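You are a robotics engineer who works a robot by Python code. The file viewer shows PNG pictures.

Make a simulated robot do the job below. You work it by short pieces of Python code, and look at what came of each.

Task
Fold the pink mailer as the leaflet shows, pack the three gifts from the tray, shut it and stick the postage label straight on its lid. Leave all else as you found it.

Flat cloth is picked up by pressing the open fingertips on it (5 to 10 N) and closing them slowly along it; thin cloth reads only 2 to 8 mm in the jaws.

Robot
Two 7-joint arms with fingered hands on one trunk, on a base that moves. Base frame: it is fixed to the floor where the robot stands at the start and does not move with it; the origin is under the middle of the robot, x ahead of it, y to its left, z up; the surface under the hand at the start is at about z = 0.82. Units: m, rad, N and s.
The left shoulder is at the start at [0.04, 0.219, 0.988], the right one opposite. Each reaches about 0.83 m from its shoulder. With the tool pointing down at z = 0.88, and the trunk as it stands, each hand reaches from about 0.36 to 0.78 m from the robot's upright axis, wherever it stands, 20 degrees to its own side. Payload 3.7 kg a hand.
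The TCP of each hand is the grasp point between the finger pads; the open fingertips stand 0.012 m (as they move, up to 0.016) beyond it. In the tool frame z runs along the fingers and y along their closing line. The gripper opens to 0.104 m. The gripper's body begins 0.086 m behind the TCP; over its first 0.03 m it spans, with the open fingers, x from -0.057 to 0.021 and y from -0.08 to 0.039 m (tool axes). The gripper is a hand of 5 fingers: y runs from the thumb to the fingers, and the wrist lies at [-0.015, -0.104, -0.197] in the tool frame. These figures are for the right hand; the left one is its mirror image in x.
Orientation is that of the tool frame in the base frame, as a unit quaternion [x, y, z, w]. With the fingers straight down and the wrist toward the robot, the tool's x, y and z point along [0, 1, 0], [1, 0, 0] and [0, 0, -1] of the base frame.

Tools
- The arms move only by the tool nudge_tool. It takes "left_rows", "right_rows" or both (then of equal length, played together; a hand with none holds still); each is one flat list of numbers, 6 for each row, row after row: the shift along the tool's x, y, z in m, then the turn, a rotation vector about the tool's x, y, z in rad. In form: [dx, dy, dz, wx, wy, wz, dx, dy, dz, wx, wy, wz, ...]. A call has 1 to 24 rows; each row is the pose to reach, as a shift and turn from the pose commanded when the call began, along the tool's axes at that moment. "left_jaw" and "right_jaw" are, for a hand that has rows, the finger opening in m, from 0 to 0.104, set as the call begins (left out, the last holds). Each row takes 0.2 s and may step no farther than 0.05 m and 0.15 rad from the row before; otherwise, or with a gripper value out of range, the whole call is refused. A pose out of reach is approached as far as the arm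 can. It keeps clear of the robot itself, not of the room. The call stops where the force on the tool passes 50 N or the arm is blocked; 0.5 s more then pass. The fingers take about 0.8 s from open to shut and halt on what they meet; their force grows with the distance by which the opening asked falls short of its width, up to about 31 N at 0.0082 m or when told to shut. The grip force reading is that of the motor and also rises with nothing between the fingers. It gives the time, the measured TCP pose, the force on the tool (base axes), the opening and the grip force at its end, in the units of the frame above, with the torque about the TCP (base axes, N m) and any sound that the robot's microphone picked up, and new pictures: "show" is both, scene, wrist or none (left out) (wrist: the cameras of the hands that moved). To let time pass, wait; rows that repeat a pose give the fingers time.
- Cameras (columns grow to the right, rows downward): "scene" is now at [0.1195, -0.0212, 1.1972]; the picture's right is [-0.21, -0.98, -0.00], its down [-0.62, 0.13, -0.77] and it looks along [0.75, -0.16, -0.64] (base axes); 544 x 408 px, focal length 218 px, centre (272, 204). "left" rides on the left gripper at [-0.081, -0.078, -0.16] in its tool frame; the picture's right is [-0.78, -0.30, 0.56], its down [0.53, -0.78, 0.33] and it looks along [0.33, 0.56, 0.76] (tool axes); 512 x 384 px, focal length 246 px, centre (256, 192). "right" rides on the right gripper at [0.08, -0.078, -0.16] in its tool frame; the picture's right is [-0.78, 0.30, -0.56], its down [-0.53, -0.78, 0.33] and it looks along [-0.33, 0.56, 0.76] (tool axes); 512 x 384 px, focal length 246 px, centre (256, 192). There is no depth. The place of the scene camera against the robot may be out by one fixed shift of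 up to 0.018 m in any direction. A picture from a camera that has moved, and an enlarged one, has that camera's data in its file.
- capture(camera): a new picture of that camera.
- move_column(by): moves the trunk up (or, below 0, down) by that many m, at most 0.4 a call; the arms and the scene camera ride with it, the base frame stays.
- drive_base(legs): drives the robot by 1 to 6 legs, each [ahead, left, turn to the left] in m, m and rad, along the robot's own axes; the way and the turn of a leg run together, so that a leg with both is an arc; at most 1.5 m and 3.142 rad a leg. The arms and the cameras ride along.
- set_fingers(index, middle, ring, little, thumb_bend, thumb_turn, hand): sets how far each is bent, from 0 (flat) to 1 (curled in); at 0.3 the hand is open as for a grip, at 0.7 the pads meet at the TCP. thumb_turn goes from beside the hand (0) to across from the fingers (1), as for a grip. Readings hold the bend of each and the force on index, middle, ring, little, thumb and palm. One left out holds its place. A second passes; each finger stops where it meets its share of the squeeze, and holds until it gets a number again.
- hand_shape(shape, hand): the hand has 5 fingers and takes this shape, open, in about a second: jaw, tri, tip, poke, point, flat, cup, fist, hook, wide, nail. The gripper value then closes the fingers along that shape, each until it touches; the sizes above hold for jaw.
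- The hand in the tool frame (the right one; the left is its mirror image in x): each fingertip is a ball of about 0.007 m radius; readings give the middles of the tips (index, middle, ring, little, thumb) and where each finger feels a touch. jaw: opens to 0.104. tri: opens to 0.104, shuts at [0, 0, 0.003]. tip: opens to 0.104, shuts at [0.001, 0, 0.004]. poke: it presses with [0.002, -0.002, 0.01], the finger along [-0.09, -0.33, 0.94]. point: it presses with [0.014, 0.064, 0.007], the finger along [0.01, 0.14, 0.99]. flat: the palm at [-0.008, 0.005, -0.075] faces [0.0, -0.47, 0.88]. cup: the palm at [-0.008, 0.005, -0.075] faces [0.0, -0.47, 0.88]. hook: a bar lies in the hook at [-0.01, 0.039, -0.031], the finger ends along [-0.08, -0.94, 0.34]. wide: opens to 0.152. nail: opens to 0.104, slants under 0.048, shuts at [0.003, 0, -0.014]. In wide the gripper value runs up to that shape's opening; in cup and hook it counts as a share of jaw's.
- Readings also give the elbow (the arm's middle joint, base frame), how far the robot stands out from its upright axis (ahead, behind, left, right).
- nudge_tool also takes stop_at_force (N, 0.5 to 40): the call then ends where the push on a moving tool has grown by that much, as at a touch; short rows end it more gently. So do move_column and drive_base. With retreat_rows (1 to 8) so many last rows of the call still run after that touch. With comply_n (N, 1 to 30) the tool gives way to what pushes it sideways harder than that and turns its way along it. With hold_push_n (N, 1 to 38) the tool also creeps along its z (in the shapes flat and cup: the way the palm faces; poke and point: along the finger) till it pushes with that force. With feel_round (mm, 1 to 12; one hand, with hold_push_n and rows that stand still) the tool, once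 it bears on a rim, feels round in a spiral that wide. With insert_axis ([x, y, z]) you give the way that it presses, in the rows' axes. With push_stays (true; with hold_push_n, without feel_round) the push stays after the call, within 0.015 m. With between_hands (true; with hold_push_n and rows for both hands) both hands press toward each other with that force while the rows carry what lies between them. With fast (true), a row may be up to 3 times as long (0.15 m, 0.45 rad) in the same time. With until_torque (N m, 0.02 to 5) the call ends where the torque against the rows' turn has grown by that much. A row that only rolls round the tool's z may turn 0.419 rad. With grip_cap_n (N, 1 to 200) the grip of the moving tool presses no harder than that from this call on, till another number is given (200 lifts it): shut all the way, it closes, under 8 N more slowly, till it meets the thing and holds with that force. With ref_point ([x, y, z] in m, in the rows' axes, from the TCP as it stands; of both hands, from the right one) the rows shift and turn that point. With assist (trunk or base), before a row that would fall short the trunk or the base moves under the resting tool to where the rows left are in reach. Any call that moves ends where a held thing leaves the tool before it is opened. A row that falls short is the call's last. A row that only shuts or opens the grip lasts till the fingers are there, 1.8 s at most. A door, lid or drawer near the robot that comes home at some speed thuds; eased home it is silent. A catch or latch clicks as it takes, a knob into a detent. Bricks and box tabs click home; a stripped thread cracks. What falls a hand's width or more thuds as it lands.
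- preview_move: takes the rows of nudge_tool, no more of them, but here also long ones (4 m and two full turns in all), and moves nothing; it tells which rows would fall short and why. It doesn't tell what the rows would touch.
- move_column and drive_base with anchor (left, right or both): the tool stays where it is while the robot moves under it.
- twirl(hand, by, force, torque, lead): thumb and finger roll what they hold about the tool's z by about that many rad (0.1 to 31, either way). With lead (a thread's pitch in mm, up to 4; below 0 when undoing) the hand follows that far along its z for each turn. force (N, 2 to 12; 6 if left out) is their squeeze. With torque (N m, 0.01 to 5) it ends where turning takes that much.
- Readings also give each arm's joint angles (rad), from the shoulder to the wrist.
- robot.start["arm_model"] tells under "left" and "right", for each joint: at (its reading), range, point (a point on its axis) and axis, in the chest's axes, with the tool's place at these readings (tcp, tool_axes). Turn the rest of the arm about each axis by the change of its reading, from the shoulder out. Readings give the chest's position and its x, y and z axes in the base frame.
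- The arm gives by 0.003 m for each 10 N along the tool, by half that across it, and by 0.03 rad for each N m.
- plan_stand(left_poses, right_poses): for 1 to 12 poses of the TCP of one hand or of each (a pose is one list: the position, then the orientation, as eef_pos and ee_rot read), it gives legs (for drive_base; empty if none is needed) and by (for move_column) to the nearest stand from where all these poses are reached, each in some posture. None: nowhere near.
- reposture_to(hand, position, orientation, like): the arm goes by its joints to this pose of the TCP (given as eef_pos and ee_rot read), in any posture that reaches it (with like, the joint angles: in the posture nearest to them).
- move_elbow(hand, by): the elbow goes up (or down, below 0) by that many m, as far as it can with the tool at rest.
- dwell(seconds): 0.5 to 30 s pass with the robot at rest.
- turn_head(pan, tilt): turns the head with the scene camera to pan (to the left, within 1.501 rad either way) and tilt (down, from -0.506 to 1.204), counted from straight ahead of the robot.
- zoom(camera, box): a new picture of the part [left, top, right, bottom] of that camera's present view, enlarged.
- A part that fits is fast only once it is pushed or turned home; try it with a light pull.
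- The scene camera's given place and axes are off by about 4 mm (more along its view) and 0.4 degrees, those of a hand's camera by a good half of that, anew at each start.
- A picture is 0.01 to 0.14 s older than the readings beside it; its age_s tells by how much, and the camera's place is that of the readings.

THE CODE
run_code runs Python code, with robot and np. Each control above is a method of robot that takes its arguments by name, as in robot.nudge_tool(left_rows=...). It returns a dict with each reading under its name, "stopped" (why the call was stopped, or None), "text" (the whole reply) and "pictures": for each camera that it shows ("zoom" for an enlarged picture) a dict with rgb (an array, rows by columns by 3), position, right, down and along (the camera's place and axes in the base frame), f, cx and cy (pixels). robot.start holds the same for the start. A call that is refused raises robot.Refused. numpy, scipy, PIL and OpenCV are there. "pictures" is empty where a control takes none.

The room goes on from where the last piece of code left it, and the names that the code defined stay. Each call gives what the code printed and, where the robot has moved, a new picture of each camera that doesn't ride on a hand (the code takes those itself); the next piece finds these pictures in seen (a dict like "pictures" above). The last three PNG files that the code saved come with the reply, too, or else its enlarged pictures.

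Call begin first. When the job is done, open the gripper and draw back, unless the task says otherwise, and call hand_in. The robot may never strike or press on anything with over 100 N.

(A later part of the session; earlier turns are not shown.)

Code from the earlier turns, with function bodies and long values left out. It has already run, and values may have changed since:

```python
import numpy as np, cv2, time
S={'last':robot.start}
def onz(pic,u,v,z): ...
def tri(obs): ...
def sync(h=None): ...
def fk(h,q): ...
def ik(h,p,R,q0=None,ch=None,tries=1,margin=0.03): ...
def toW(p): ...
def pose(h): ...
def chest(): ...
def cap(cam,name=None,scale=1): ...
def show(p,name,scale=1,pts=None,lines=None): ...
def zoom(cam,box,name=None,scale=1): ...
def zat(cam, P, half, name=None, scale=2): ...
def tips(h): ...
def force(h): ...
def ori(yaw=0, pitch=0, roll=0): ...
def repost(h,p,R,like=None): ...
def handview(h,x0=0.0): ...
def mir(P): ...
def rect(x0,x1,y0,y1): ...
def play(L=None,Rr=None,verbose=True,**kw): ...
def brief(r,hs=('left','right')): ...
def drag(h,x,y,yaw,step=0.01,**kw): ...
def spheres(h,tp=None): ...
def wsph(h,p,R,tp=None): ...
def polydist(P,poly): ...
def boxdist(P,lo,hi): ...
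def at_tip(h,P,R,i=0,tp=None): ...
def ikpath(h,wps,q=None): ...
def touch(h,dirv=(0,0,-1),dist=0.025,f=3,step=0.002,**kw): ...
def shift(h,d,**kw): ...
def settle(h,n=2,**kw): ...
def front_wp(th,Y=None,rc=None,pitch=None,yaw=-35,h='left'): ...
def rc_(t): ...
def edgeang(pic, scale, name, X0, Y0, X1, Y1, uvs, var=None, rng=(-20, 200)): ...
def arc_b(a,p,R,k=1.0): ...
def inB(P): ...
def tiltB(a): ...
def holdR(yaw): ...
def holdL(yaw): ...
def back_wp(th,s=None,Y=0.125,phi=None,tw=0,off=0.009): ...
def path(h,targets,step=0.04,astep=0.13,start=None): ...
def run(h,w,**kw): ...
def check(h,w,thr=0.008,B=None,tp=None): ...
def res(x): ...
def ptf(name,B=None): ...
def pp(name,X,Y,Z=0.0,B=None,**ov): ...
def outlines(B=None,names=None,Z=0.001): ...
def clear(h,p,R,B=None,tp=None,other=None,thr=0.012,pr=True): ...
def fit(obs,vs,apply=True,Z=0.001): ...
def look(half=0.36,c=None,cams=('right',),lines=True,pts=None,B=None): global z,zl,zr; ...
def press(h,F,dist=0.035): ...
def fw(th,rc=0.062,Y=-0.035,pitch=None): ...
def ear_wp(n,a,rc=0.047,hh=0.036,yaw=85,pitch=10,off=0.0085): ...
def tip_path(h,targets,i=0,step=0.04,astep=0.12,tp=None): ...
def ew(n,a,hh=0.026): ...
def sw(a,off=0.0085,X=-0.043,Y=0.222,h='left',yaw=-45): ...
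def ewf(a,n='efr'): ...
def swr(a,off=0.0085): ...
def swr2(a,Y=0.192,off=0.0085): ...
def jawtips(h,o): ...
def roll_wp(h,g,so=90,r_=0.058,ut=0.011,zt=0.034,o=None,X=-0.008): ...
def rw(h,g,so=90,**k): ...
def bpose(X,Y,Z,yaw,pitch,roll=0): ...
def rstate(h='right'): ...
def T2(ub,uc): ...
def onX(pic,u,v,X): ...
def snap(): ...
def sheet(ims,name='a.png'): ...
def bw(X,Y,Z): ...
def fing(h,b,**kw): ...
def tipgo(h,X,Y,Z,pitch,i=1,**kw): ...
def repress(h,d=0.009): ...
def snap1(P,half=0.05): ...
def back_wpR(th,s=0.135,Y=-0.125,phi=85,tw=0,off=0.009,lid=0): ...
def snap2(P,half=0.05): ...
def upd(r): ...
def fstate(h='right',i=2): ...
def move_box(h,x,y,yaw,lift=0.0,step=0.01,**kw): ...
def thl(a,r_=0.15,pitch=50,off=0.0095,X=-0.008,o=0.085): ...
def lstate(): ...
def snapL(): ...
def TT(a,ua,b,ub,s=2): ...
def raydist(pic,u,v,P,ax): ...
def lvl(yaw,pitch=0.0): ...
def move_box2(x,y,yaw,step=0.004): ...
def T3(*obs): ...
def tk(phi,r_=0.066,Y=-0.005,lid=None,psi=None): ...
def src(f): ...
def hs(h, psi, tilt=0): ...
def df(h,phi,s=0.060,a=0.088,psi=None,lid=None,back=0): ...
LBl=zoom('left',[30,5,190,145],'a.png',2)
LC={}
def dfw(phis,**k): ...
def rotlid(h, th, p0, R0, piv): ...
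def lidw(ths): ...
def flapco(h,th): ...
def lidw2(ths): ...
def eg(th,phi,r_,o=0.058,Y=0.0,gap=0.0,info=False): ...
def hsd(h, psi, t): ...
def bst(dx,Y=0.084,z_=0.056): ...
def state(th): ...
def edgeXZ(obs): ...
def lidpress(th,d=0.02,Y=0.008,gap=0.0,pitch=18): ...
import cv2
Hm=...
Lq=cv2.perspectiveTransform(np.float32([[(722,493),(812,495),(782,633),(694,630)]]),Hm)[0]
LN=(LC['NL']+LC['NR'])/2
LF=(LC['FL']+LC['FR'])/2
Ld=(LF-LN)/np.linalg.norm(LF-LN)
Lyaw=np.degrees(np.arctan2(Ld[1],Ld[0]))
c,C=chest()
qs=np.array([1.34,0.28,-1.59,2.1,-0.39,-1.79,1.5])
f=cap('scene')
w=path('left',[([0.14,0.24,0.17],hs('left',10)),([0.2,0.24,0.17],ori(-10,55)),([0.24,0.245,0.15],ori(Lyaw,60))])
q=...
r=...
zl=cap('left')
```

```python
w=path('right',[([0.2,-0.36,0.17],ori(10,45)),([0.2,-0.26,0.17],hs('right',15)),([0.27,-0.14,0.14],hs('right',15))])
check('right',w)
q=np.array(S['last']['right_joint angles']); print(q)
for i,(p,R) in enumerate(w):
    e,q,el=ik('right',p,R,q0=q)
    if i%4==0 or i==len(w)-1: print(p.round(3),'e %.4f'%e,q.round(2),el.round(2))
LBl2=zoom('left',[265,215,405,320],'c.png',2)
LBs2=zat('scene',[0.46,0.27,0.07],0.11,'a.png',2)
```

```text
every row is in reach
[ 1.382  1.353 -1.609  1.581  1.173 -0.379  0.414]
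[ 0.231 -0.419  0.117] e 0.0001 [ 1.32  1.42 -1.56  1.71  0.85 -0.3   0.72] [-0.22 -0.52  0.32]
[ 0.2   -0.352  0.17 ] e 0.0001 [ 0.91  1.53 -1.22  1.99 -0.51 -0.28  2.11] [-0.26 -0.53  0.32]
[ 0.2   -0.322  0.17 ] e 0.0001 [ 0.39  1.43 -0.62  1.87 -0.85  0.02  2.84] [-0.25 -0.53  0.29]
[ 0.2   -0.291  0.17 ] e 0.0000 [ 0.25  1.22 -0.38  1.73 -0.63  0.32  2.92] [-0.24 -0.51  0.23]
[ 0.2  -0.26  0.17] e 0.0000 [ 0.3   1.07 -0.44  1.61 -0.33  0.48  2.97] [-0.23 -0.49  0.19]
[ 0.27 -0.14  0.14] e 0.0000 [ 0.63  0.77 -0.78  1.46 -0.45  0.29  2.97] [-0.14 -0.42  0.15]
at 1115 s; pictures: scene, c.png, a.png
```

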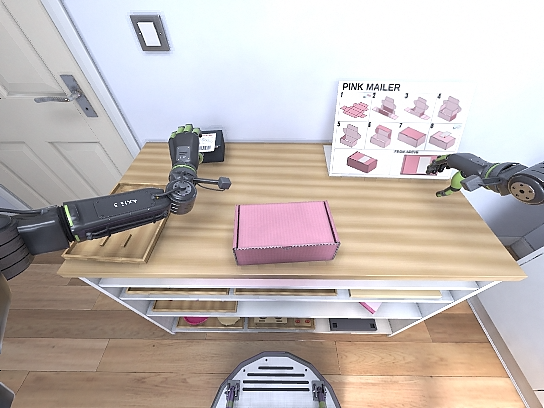

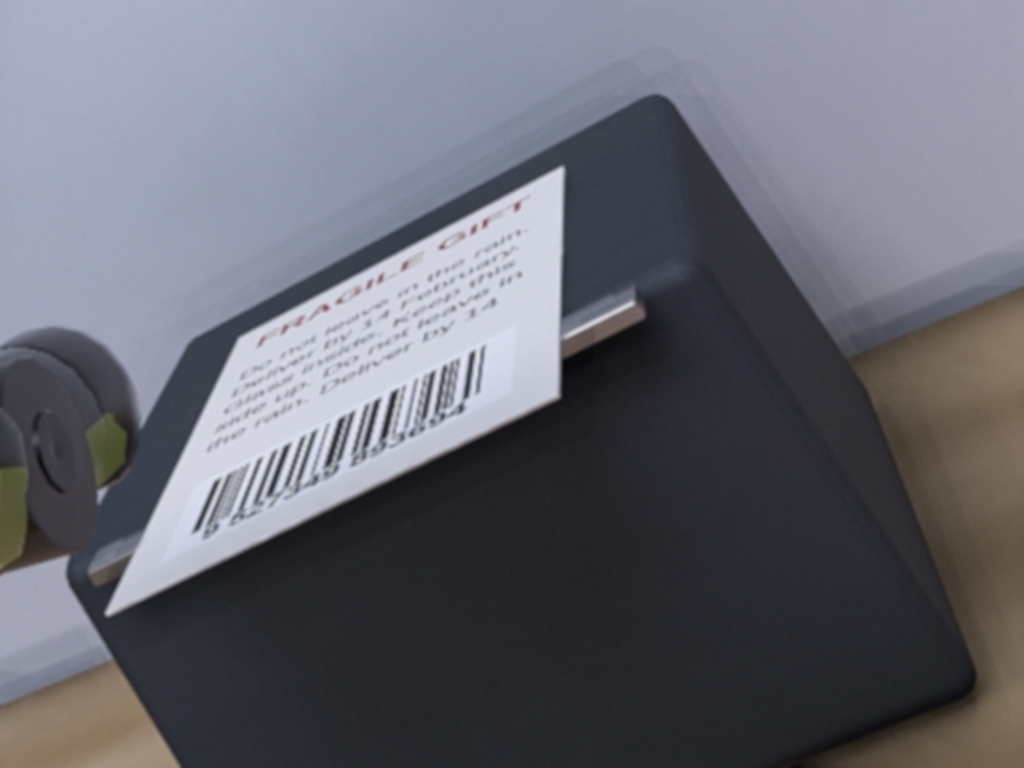

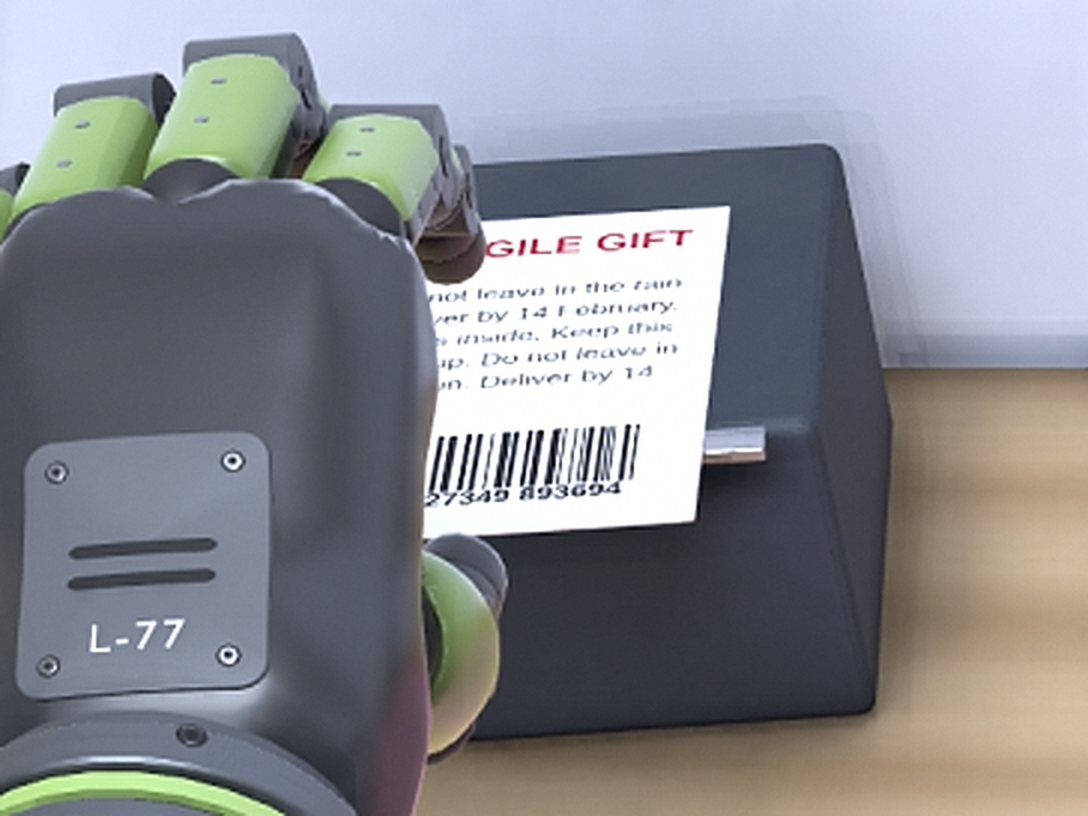

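```python
w=path('right',[([0.23,-0.36,0.16],ori(15,25)),([0.29,-0.1,0.14],ori(55,30))])
check('right',w)
q=np.array(S['last']['right_joint angles'])
for i,(p,R) in enumerate(w):
    e,q,el=ik('right',p,R,q0=q)
print(e,q.round(2),el.round(2))
if e<0.002:
    r=run('right',w+[w[-1]],right_jaw=0.02); print(r['right_joint angles'])
    zr=cap('right'); show(zr,'a.png',2); LBr2=zat('right',[0.44,0.27,0.07],0.1,'b.png',2)
```

```text
every row is in reach
3.739974253726474e-05 [ 1.29  0.76 -1.35  1.38  2.06 -0.51 -0.77] [-0.06 -0.42  0.27]
t=1118.4 stop=
 right p=[ 0.2887 -0.1014  0.1421] F=[0.2 0.4 0.7] open=0.0208 ff=[0.0, 0.0, 0.1, 0.0, 0.1, 0.0] idx=[ 0.2937 -0.0843  0.147 ]
[1.274, 0.766, -1.316, 1.393, 2.033, -0.532, -0.752]
at 1118 s; pictures: scene, a.png, b.png
```

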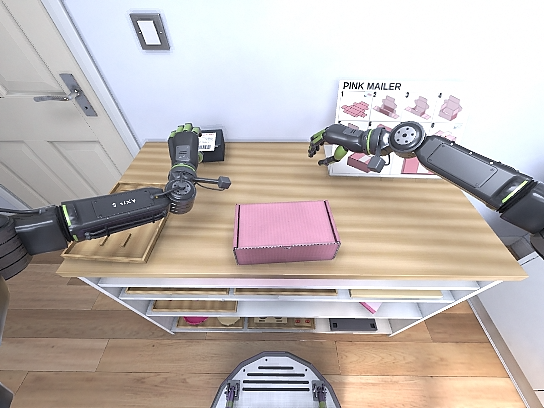

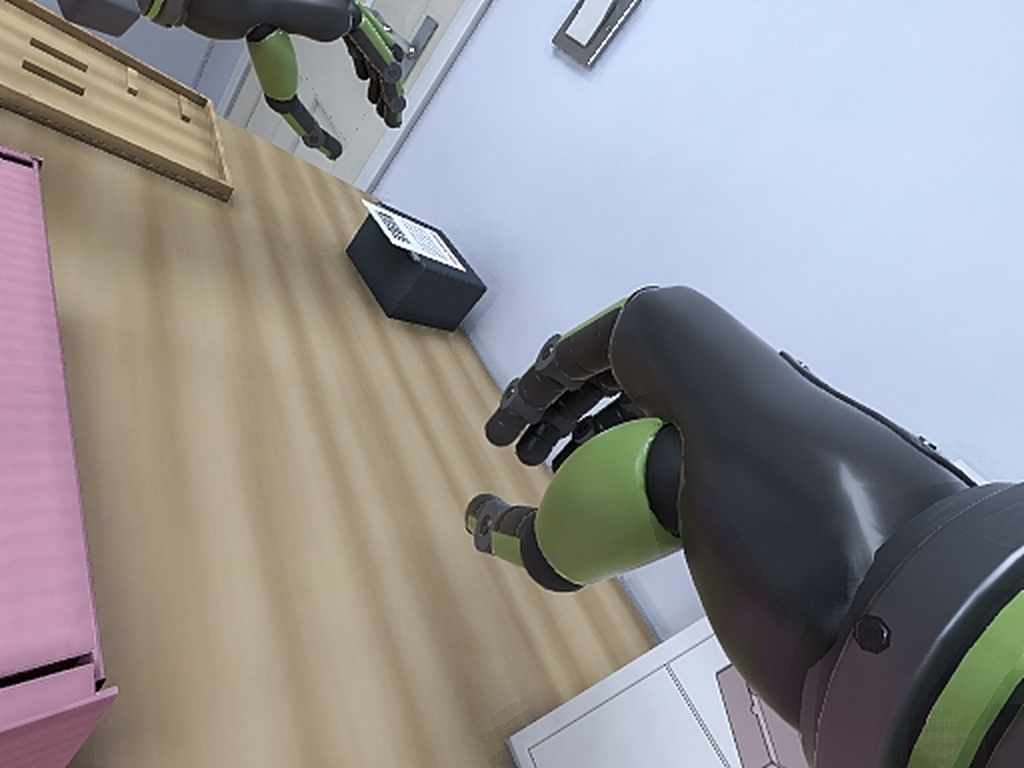

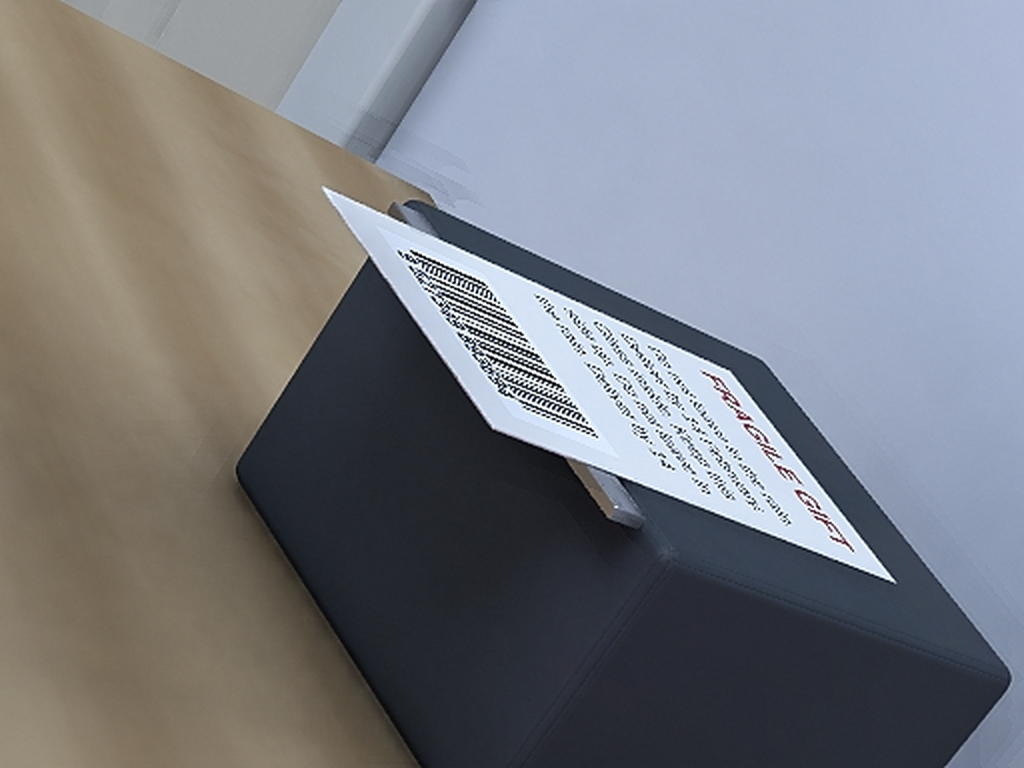

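```python
LC2={}
for n,a,b,c in [('FL',(241,334),(729,370),(406,170)),('FR',(565,166),(895,582),(677,357)),('NR',(559,398),(493,428),(739,613)),('NL',(105,615),(322,186),(432,445))]:
    P,e=tri([(LBl2,a[0]/2,a[1]/2),(LBr2,b[0]/2,b[1]/2),(LBl,c[0]/2,c[1]/2)]); LC2[n]=P; print(n,P.round(4),np.round(e,4), TT(LBl2,a,LBr2,b))
print('bar',TT(LBl2,(640,304),LBr2,(615,508)))
LN=(LC2['NL']+LC2['NR'])/2; LF=(LC2['FL']+LC2['FR'])/2; Ld=(LF-LN)/np.linalg.norm(LF-LN); Lyaw=np.degrees(np.arctan2(Ld[1],Ld[0])); print(LN,LF,Lyaw,np.linalg.norm(LF-LN),np.linalg.norm(LC2['NL']-LC2['NR']))
print('bar dist',(TT(LBl2,(640,304),LBr2,(615,508))[0]-LN)@Ld)
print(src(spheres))
for pit in (55,60,64,68):
    R=ori(Lyaw,pit); p=LN+Ld*0.011-R[:,2]*0.004
    print(pit,'wrist',(p+R@np.array([0.015,-0.104,-0.197])).round(3),clear('left',p,R,tp=jawtips('left',0.02),thr=0.03,pr=False),ik('left',p,R)[1].round(2))
```

```text
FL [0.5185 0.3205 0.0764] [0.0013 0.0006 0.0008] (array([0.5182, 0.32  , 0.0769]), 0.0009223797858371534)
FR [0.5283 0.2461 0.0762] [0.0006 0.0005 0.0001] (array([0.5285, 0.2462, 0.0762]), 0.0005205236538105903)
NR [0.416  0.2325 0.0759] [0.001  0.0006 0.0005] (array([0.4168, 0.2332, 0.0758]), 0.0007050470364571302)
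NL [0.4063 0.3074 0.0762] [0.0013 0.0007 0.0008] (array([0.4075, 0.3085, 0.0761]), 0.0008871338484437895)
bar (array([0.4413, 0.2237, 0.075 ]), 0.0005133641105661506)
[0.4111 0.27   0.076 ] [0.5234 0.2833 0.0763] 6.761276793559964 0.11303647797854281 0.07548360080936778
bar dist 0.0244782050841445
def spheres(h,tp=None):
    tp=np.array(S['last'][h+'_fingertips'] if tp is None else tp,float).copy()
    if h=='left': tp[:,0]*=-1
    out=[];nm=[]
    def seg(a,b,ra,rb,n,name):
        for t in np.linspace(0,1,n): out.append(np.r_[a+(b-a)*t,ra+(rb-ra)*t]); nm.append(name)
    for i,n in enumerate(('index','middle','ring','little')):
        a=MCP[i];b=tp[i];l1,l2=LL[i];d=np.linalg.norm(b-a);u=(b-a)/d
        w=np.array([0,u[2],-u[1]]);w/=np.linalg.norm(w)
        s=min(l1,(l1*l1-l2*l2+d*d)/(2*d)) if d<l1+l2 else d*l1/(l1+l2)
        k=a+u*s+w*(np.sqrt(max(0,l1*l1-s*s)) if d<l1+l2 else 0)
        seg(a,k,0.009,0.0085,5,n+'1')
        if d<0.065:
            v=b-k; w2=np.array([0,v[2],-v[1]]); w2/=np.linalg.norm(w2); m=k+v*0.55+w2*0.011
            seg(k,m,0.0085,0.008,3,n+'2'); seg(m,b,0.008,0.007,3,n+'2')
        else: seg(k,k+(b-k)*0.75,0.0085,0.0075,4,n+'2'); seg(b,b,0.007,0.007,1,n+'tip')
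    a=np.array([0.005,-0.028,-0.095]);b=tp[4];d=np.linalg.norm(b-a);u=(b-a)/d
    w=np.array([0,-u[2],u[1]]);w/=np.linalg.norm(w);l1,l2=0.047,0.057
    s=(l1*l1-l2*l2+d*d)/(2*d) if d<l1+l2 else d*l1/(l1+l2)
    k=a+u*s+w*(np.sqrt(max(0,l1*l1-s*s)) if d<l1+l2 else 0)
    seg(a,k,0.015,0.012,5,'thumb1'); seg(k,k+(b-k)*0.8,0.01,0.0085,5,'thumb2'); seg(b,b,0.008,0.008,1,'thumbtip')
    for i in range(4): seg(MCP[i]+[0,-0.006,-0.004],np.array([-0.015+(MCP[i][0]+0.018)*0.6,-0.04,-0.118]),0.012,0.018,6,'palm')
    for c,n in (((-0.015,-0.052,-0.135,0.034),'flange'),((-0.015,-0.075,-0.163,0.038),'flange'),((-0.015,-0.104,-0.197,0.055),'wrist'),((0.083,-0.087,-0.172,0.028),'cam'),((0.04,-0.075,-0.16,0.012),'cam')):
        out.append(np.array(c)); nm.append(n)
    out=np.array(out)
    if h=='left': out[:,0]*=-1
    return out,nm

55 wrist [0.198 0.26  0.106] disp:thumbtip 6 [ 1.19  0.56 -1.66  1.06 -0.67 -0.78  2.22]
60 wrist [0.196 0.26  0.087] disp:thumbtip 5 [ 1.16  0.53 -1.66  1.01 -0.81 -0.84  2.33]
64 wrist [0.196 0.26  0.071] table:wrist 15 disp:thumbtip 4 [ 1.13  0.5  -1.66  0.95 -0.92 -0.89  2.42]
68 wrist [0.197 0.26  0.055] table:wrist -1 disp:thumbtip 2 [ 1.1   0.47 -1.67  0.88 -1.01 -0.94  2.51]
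at 1118 s; pictures: none, as the robot has not moved
```

```python
r=upd(robot.hand_shape(shape='tri',hand='left')); sync('left')
for o in (0.03,0.015,0.005,0.0):
    r=settle('left',5,left_jaw=o,grip_cap_n=6,verbose=False); print(o,r['left_opening'] if 'left_opening' in r else '',np.array(r['left_fingertips']).round(4).tolist(),r['left_bend'],r['left_finger forces'])
zr=zat('right',pose('left')[0],0.08,'b.png',2); zl=zoom('left',[190,170,330,300],'c.png',2)
print([k for k in r if k.startswith('left')])
```

```text
0.03 0.03 [[-0.0077, 0.0216, 0.0038], [0.0087, 0.0224, 0.0035], [0.0249, -0.0072, -0.0549], [0.0363, -0.0077, -0.0615], [0.0, -0.0237, 0.0027]] [0.58, 0.58, 0.95, 0.96, 0.59, 1.0] [0.1, 0.0, 0.0, 0.1, 0.0, 0.1]
0.015 0.0144 [[-0.0082, 0.0141, 0.004], [0.0093, 0.0144, 0.004], [0.0249, -0.0072, -0.0549], [0.0365, -0.0084, -0.0604], [-0.0001, -0.0158, 0.002]] [0.65, 0.64, 0.95, 0.96, 0.65, 1.0] [0.1, 0.1, 0.0, 0.0, 0.0, 0.0]
0.005 0.0052 [[-0.0084, 0.0097, 0.0038], [0.0092, 0.01, 0.0037], [0.0255, -0.0069, -0.0557], [0.0347, -0.0072, -0.0627], [0.0007, -0.0102, 0.0031]] [0.68, 0.68, 0.95, 0.96, 0.69, 1.0] [0.1, 0.0, 0.1, 0.0, 0.0, 0.0]
0.0 0.0003 [[-0.0086, 0.0046, 0.0036], [0.0086, 0.005, 0.003], [0.0247, -0.0062, -0.0633], [0.0369, -0.0073, -0.069], [0.0001, -0.0029, 0.0019]] [0.7, 0.71, 1.0, 1.0, 0.7, 1.0] [0.0, 0.0, 0.0, 0.0, 0.0, 0.1]
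['left_eef_pos', 'left_ee_rot', 'left_contact_force', 'left_mean force', 'left_torque', 'left_opening', 'left_grasp_force', 'left_shape', 'left_bend', 'left_finger forces', 'left_fingertips', 'left_joint angles', 'left_elbow', "left joints allow a turn about the tool's z of"]
at 1127 s; pictures: scene, b.png, c.png
```

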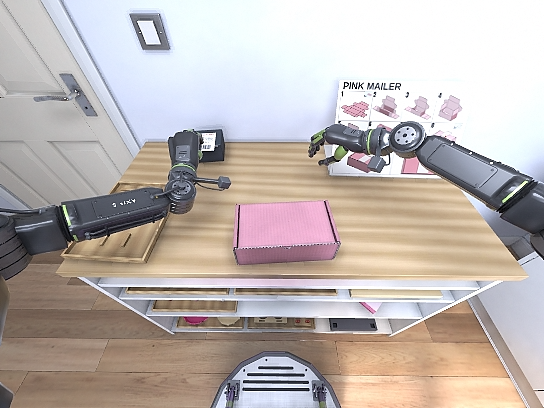

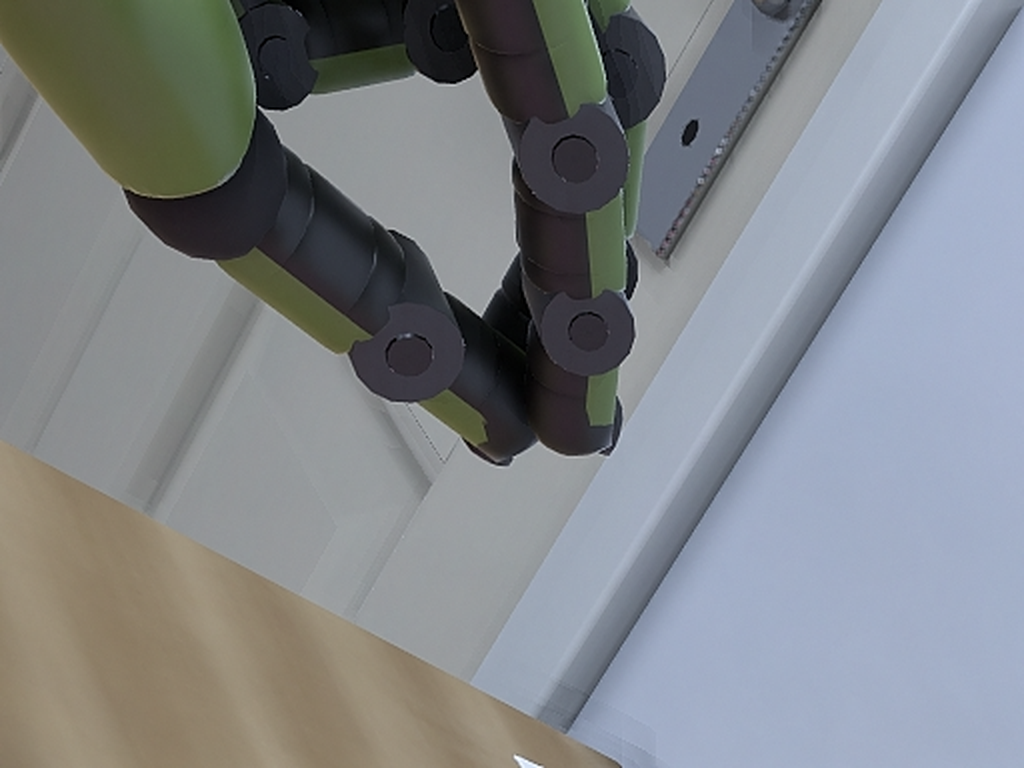

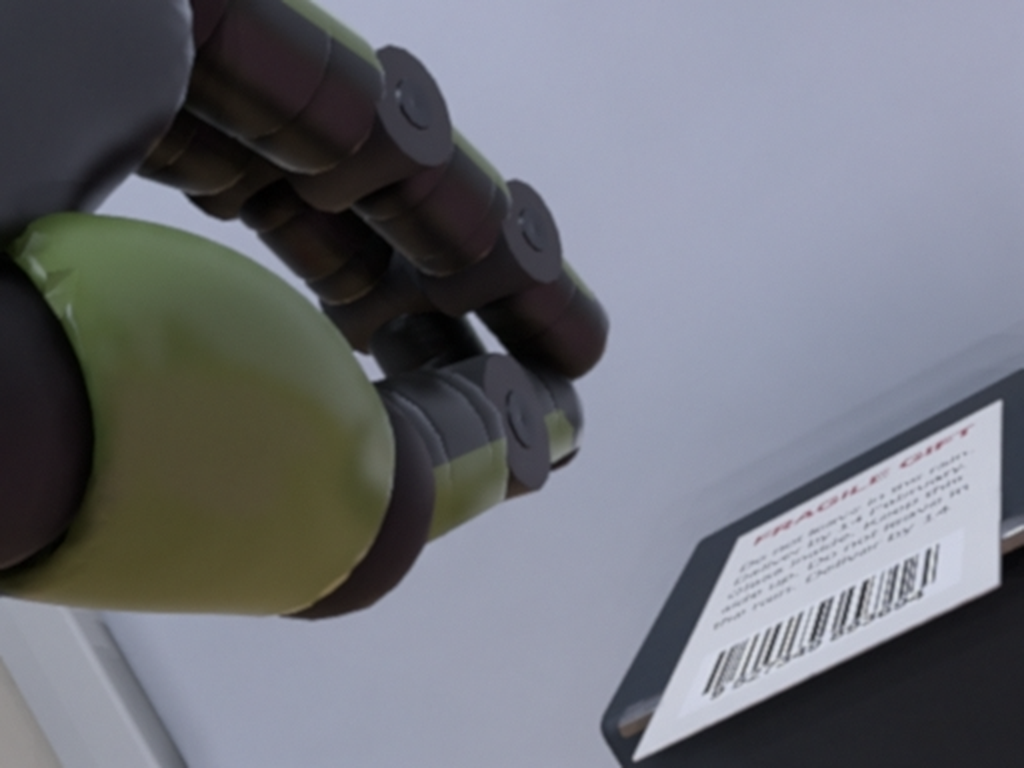

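```python
r=settle('left',4,left_jaw=0.03,verbose=False)
ims=[]
for tb,fb in [(0.45,0.74),(0.45,0.78),(0.45,0.82),(0.55,0.6),(0.55,0.78)]:
    r=upd(robot.set_fingers(hand='left',thumb_bend=tb,index=fb,middle=fb)); r=upd(robot.dwell(seconds=0.5))
    print(tb,fb,np.array(r['left_fingertips'])[[0,1,4]].round(4).tolist(),r['left_bend'],r['left_finger forces'])
    ims.append(zat('right',pose('left')[0]+[-0.01,0,-0.01],0.06,'b.png',1)['rgb'])
from PIL import Image
Image.fromarray(np.vstack([np.hstack([ims[0],ims[2]]),np.hstack([ims[3],ims[4]])]).astype(np.uint8)).save('b.png')
```

```text
0.45 0.74 [[-0.0063, 0.0089, 0.0021], [0.0105, 0.0077, 0.001], [0.0029, -0.0396, 0.0025]] [0.7, 0.71, 0.95, 0.96, 0.5, 1.0] [0.1, 0.0, 0.0, 0.0, 0.0, 0.1]
0.45 0.78 [[-0.005, -0.0085, -0.0091], [0.0096, -0.0073, -0.0115], [0.0029, -0.0396, 0.0025]] [0.77, 0.78, 0.95, 0.96, 0.58, 1.0] [0.1, 0.0, 0.1, 0.1, 0.0, 0.0]
0.45 0.82 [[-0.0036, -0.0124, -0.0134], [0.01, -0.0107, -0.0183], [0.002, -0.0407, 0.0023]] [0.8, 0.81, 0.95, 0.96, 0.5, 1.0] [0.0, 0.0, 0.0, 0.0, 0.0, 0.1]
0.55 0.6 [[-0.0091, 0.0052, -0.0024], [0.0104, 0.0042, -0.0061], [0.0011, -0.029, 0.0022]] [0.72, 0.74, 0.95, 0.96, 0.58, 1.0] [0.0, 0.1, 0.1, 0.0, 0.1, 0.0]
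0.55 0.78 [[-0.0053, -0.0092, -0.0089], [0.0096, -0.0074, -0.0111], [0.0011, -0.029, 0.0022]] [0.78, 0.78, 0.95, 0.96, 0.58, 1.0] [0.0, 0.0, 0.0, 0.1, 0.0, 0.0]
at 1137 s; pictures: scene, b.png
```

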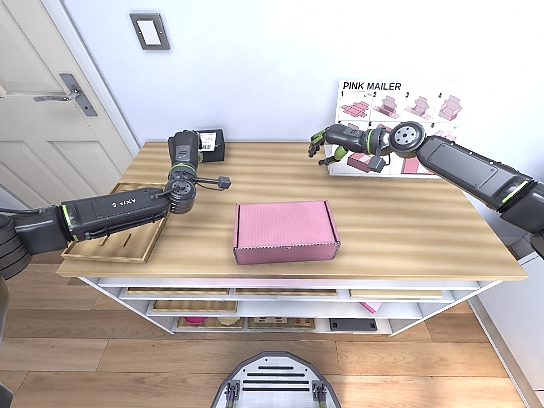

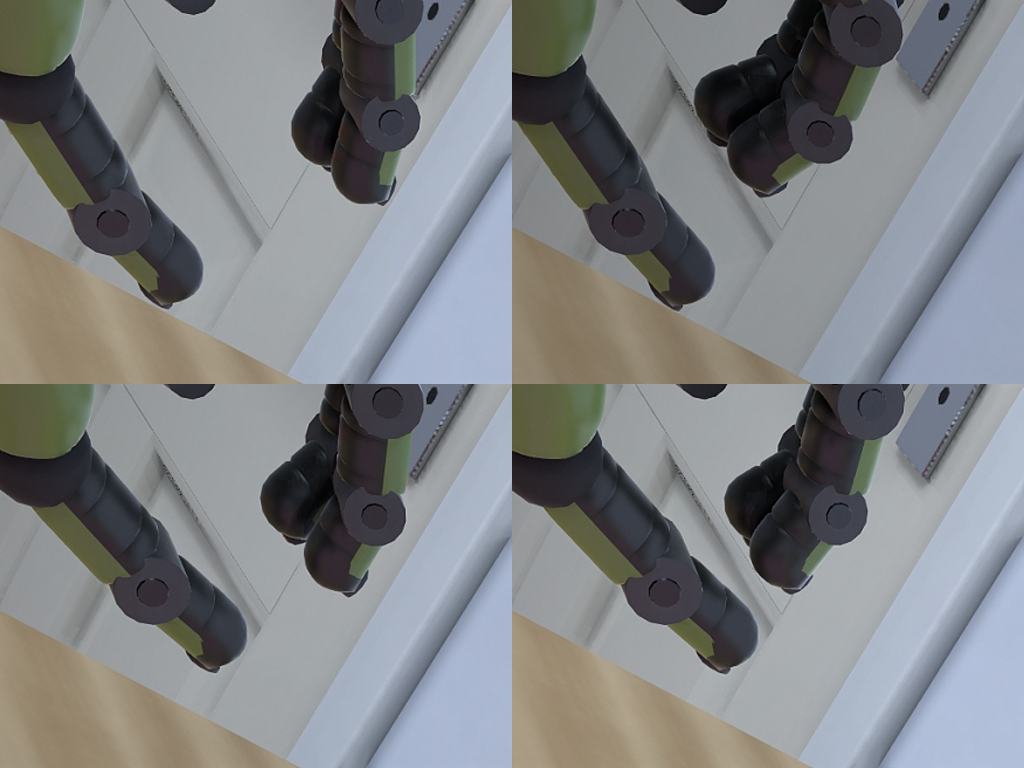

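```python
r=settle('left',5,left_jaw=0.03,verbose=False); r=settle('left',4,left_jaw=0.018,grip_cap_n=8,verbose=False)
print(np.array(r['left_fingertips'])[[0,1,4]].round(4).tolist(),r['left_bend'],r['left_shape'])
ims=[zat('right',pose('left')[0]+[-0.01,0,-0.005],0.06,'b.png',1)['rgb']]
for fb in (0.72,0.76,0.8):
    r=upd(robot.set_fingers(hand='left',index=fb,middle=fb)); r=upd(robot.dwell(seconds=0.5))
    print(fb,np.array(r['left_fingertips'])[[0,1,4]].round(4).tolist(),r['left_bend'],r['left_finger forces'],r['left_grasp_force'])
    ims.append(zat('right',pose('left')[0]+[-0.01,0,-0.005],0.06,'b.png',1)['rgb'])
Image.fromarray(np.vstack([np.hstack(ims[:2]),np.hstack(ims[2:])]).astype(np.uint8)).save('b.png')
zr=zat('right',pose('left')[0]+[-0.01,0,-0.005],0.06); p=tips('left')[4]
show(zr,'a.png',2,lines=[np.array([p-Ld*0.05,p+Ld*0.02])],pts=list(tips('left')[[0,1,4]]))
```

```text
[[-0.0097, 0.0159, 0.004], [0.0087, 0.0154, 0.0041], [0.0004, -0.0167, 0.0028]] [0.63, 0.64, 0.95, 0.96, 0.62, 1.0] tri
0.72 [[-0.0059, 0.0018, 0.0005], [0.0114, 0.0033, 0.0005], [0.0004, -0.0167, 0.0028]] [0.72, 0.72, 0.95, 0.96, 0.62, 1.0] [0.1, 0.0, 0.1, 0.0, 0.0, 0.0] 0.0
0.76 [[-0.0051, -0.0059, -0.0053], [0.01, -0.0034, -0.0068], [0.0004, -0.0167, 0.0028]] [0.76, 0.76, 0.95, 0.96, 0.62, 1.0] [0.0, 0.0, 0.1, 0.1, 0.0, 0.0] 0.0
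0.8 [[-0.0053, -0.0095, -0.0099], [0.0094, -0.0088, -0.0163], [-0.0001, -0.0179, 0.0026]] [0.78, 0.8, 0.95, 0.96, 0.62, 1.0] [0.0, 0.0, 0.1, 0.0, 0.0, 0.0] 0.0
at 1145 s; pictures: scene, b.png, a.png
```

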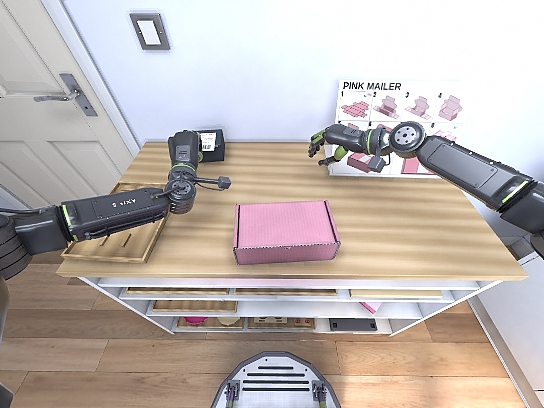

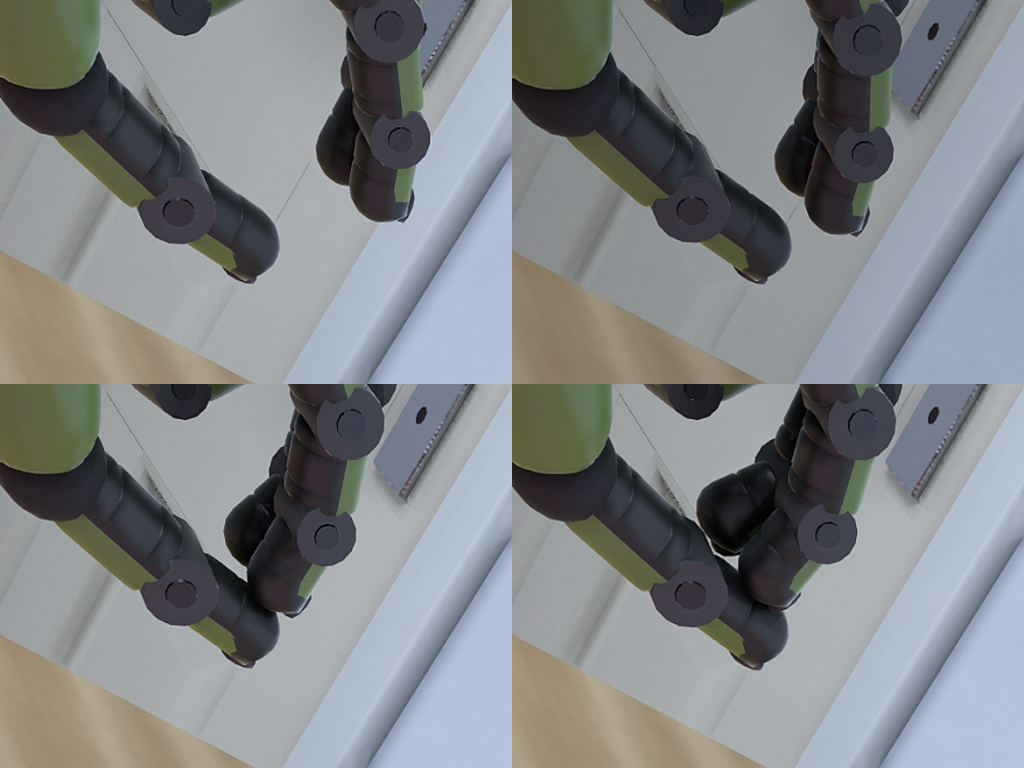

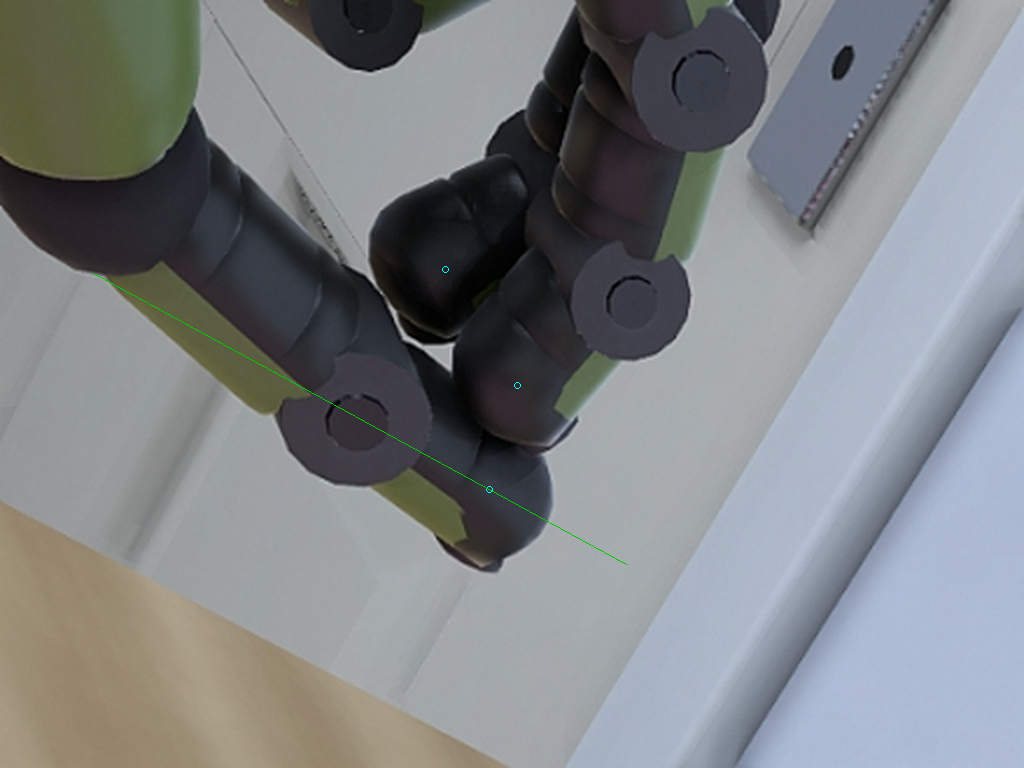

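```python
r=upd(robot.hand_shape(shape='tri',hand='left')); sync('left'); r=settle('left',4,left_jaw=0.03,verbose=False)
print(np.array(r['left_fingertips'])[[0,1,4]].round(4).tolist())
def lp(depth,pitch=62,dz=0.0):
    R=ori(Lyaw,pitch); return LN+Ld*depth+[0,0,dz]-R[:,2]*0.003,R
w=path('left',[lp(-0.045,62,0.03),lp(-0.035,62,0.008)],step=0.015)
check('left',w,thr=0.015)
r=run('left',w+[w[-1]]); print(r['left_joint angles'],toW(r['left_elbow']))
zr=cap('right'); show(zr,'b.png',2); zl=cap('left'); show(zl,'c.png',2,pts=list(LC2.values()))
z=zat('scene',[0.27,0.26,0.06],0.22,'a.png',2)
```

```text
[[-0.0086, 0.0223, 0.0034], [0.0094, 0.0232, 0.0041], [-0.0005, -0.023, 0.0028]]
every row is in reach
t=1149.4 stop=
 left p=[0.3744 0.2683 0.086 ] F=[-0.9  0.5  0.1] open=0.0299 ff=[0.0, 0.0, 0.0, 0.0, 0.0, 0.0] idx=[0.3887 0.2615 0.1042]
[1.114, 0.66, -1.651, 1.279, -0.819, -0.988, 2.255] [-0.0683  0.4075  0.2189]
at 1149 s; pictures: scene, b.png, c.png, a.png
```

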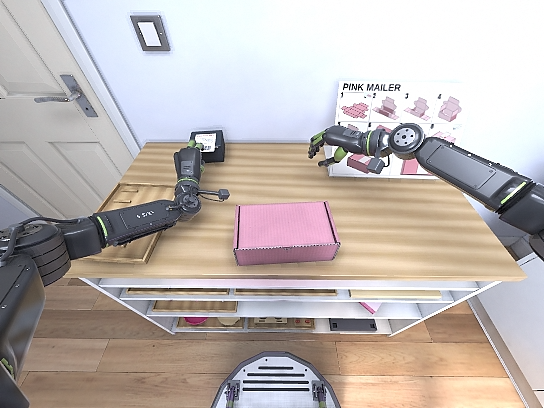

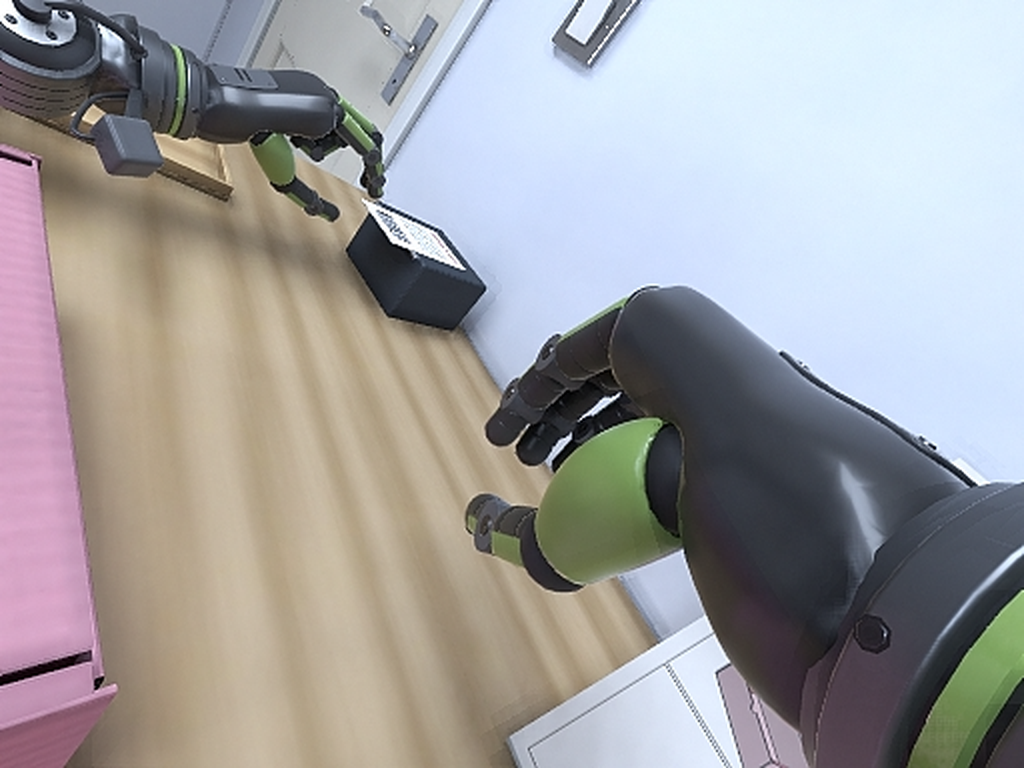

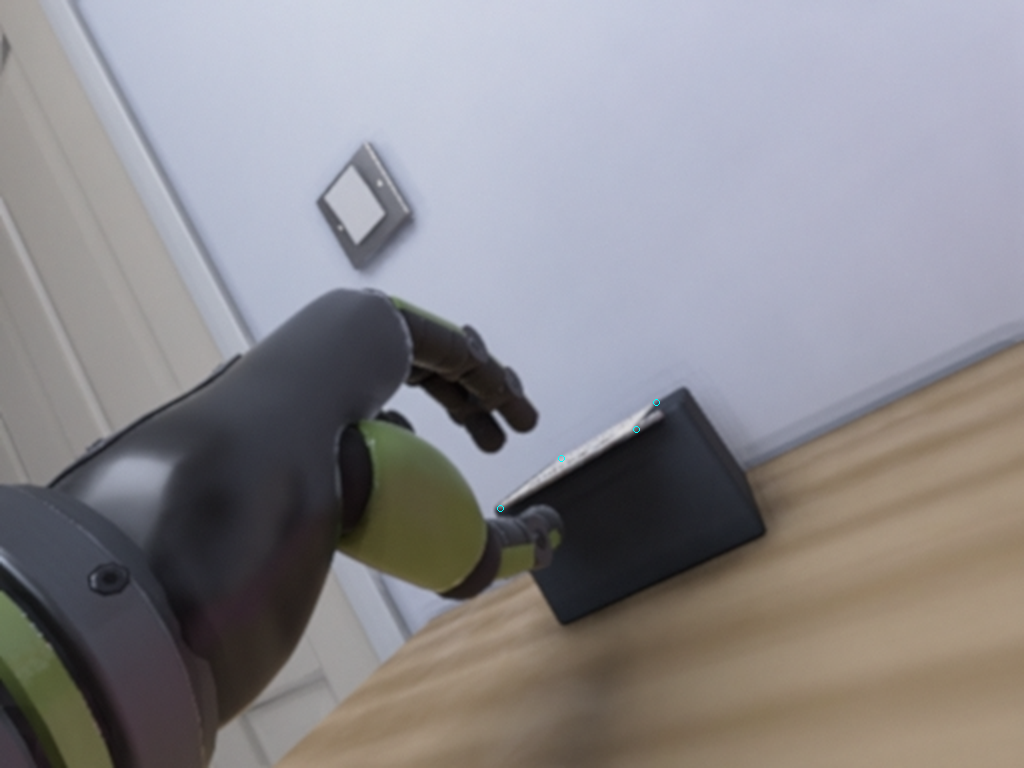

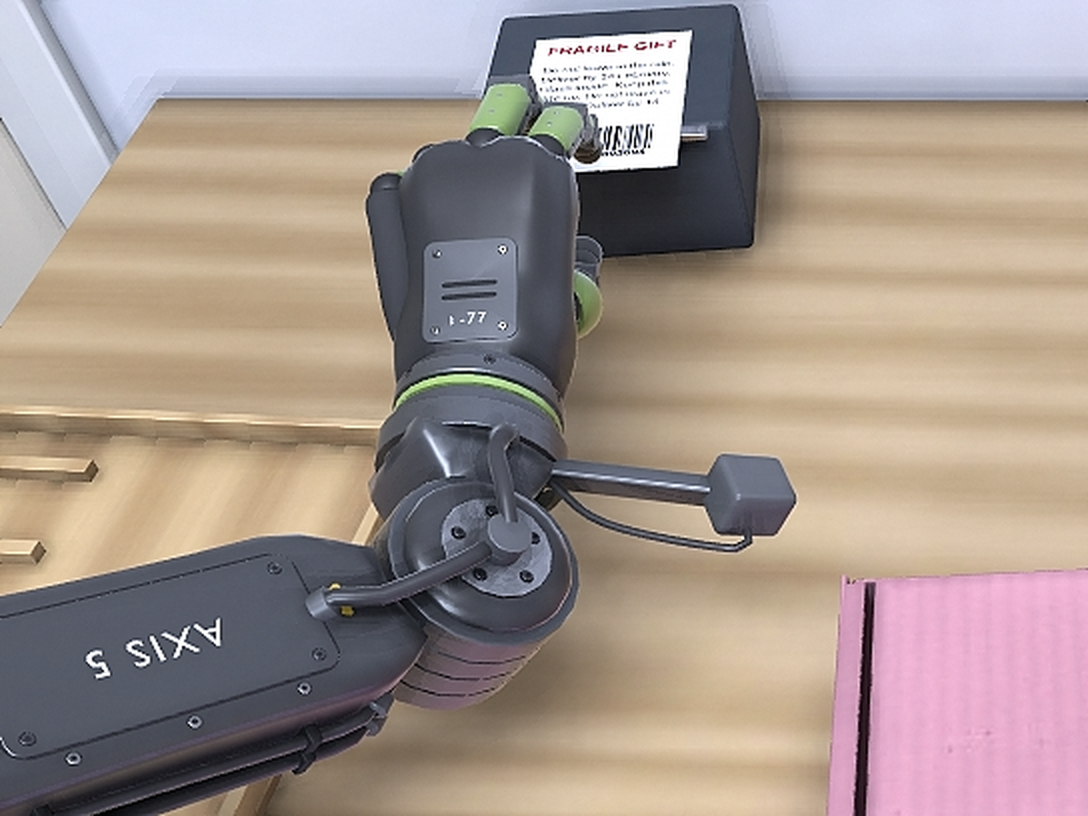

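```python
def drum(h,q,L0=-0.04,L1=0.04,rad=0.036,ch=None):
    c,C=ch or chest(); pp_,RR,pts,axs=fk(h,np.array(q)); 
    W_=c+C@(pp_+RR@np.array([0.015 if h=='left' else -0.015,-0.104,-0.197])); a=C@axs[5]; a=a*np.sign(a[2])
    u=np.cross(a,[1,0,0]); u/=np.linalg.norm(u); v=np.cross(a,u); t=np.linspace(0,2*np.pi,25)[:,None]
    return [W_+a*L+rad*(np.cos(t)*u+np.sin(t)*v) for L in (L0,L1)]
D=drum('left',S['last']['left_joint angles'],-0.035,0.03,0.035); print(D[0][:,2].min())
show(z,'a.png',2,lines=D); show(zr,'b.png',2,lines=D)
for pit in (62,65,68,70):
    e,q,el=ik('left',*lp(0.014,pit)); print(pit,drum('left',q,-0.035,0.03,0.035)[0][:,2].min().round(4))
```

```text
0.03697083298278042
62 0.0287
65 0.0173
68 0.0061
70 -0.0011
at 1149 s; pictures: a.png, b.png
```

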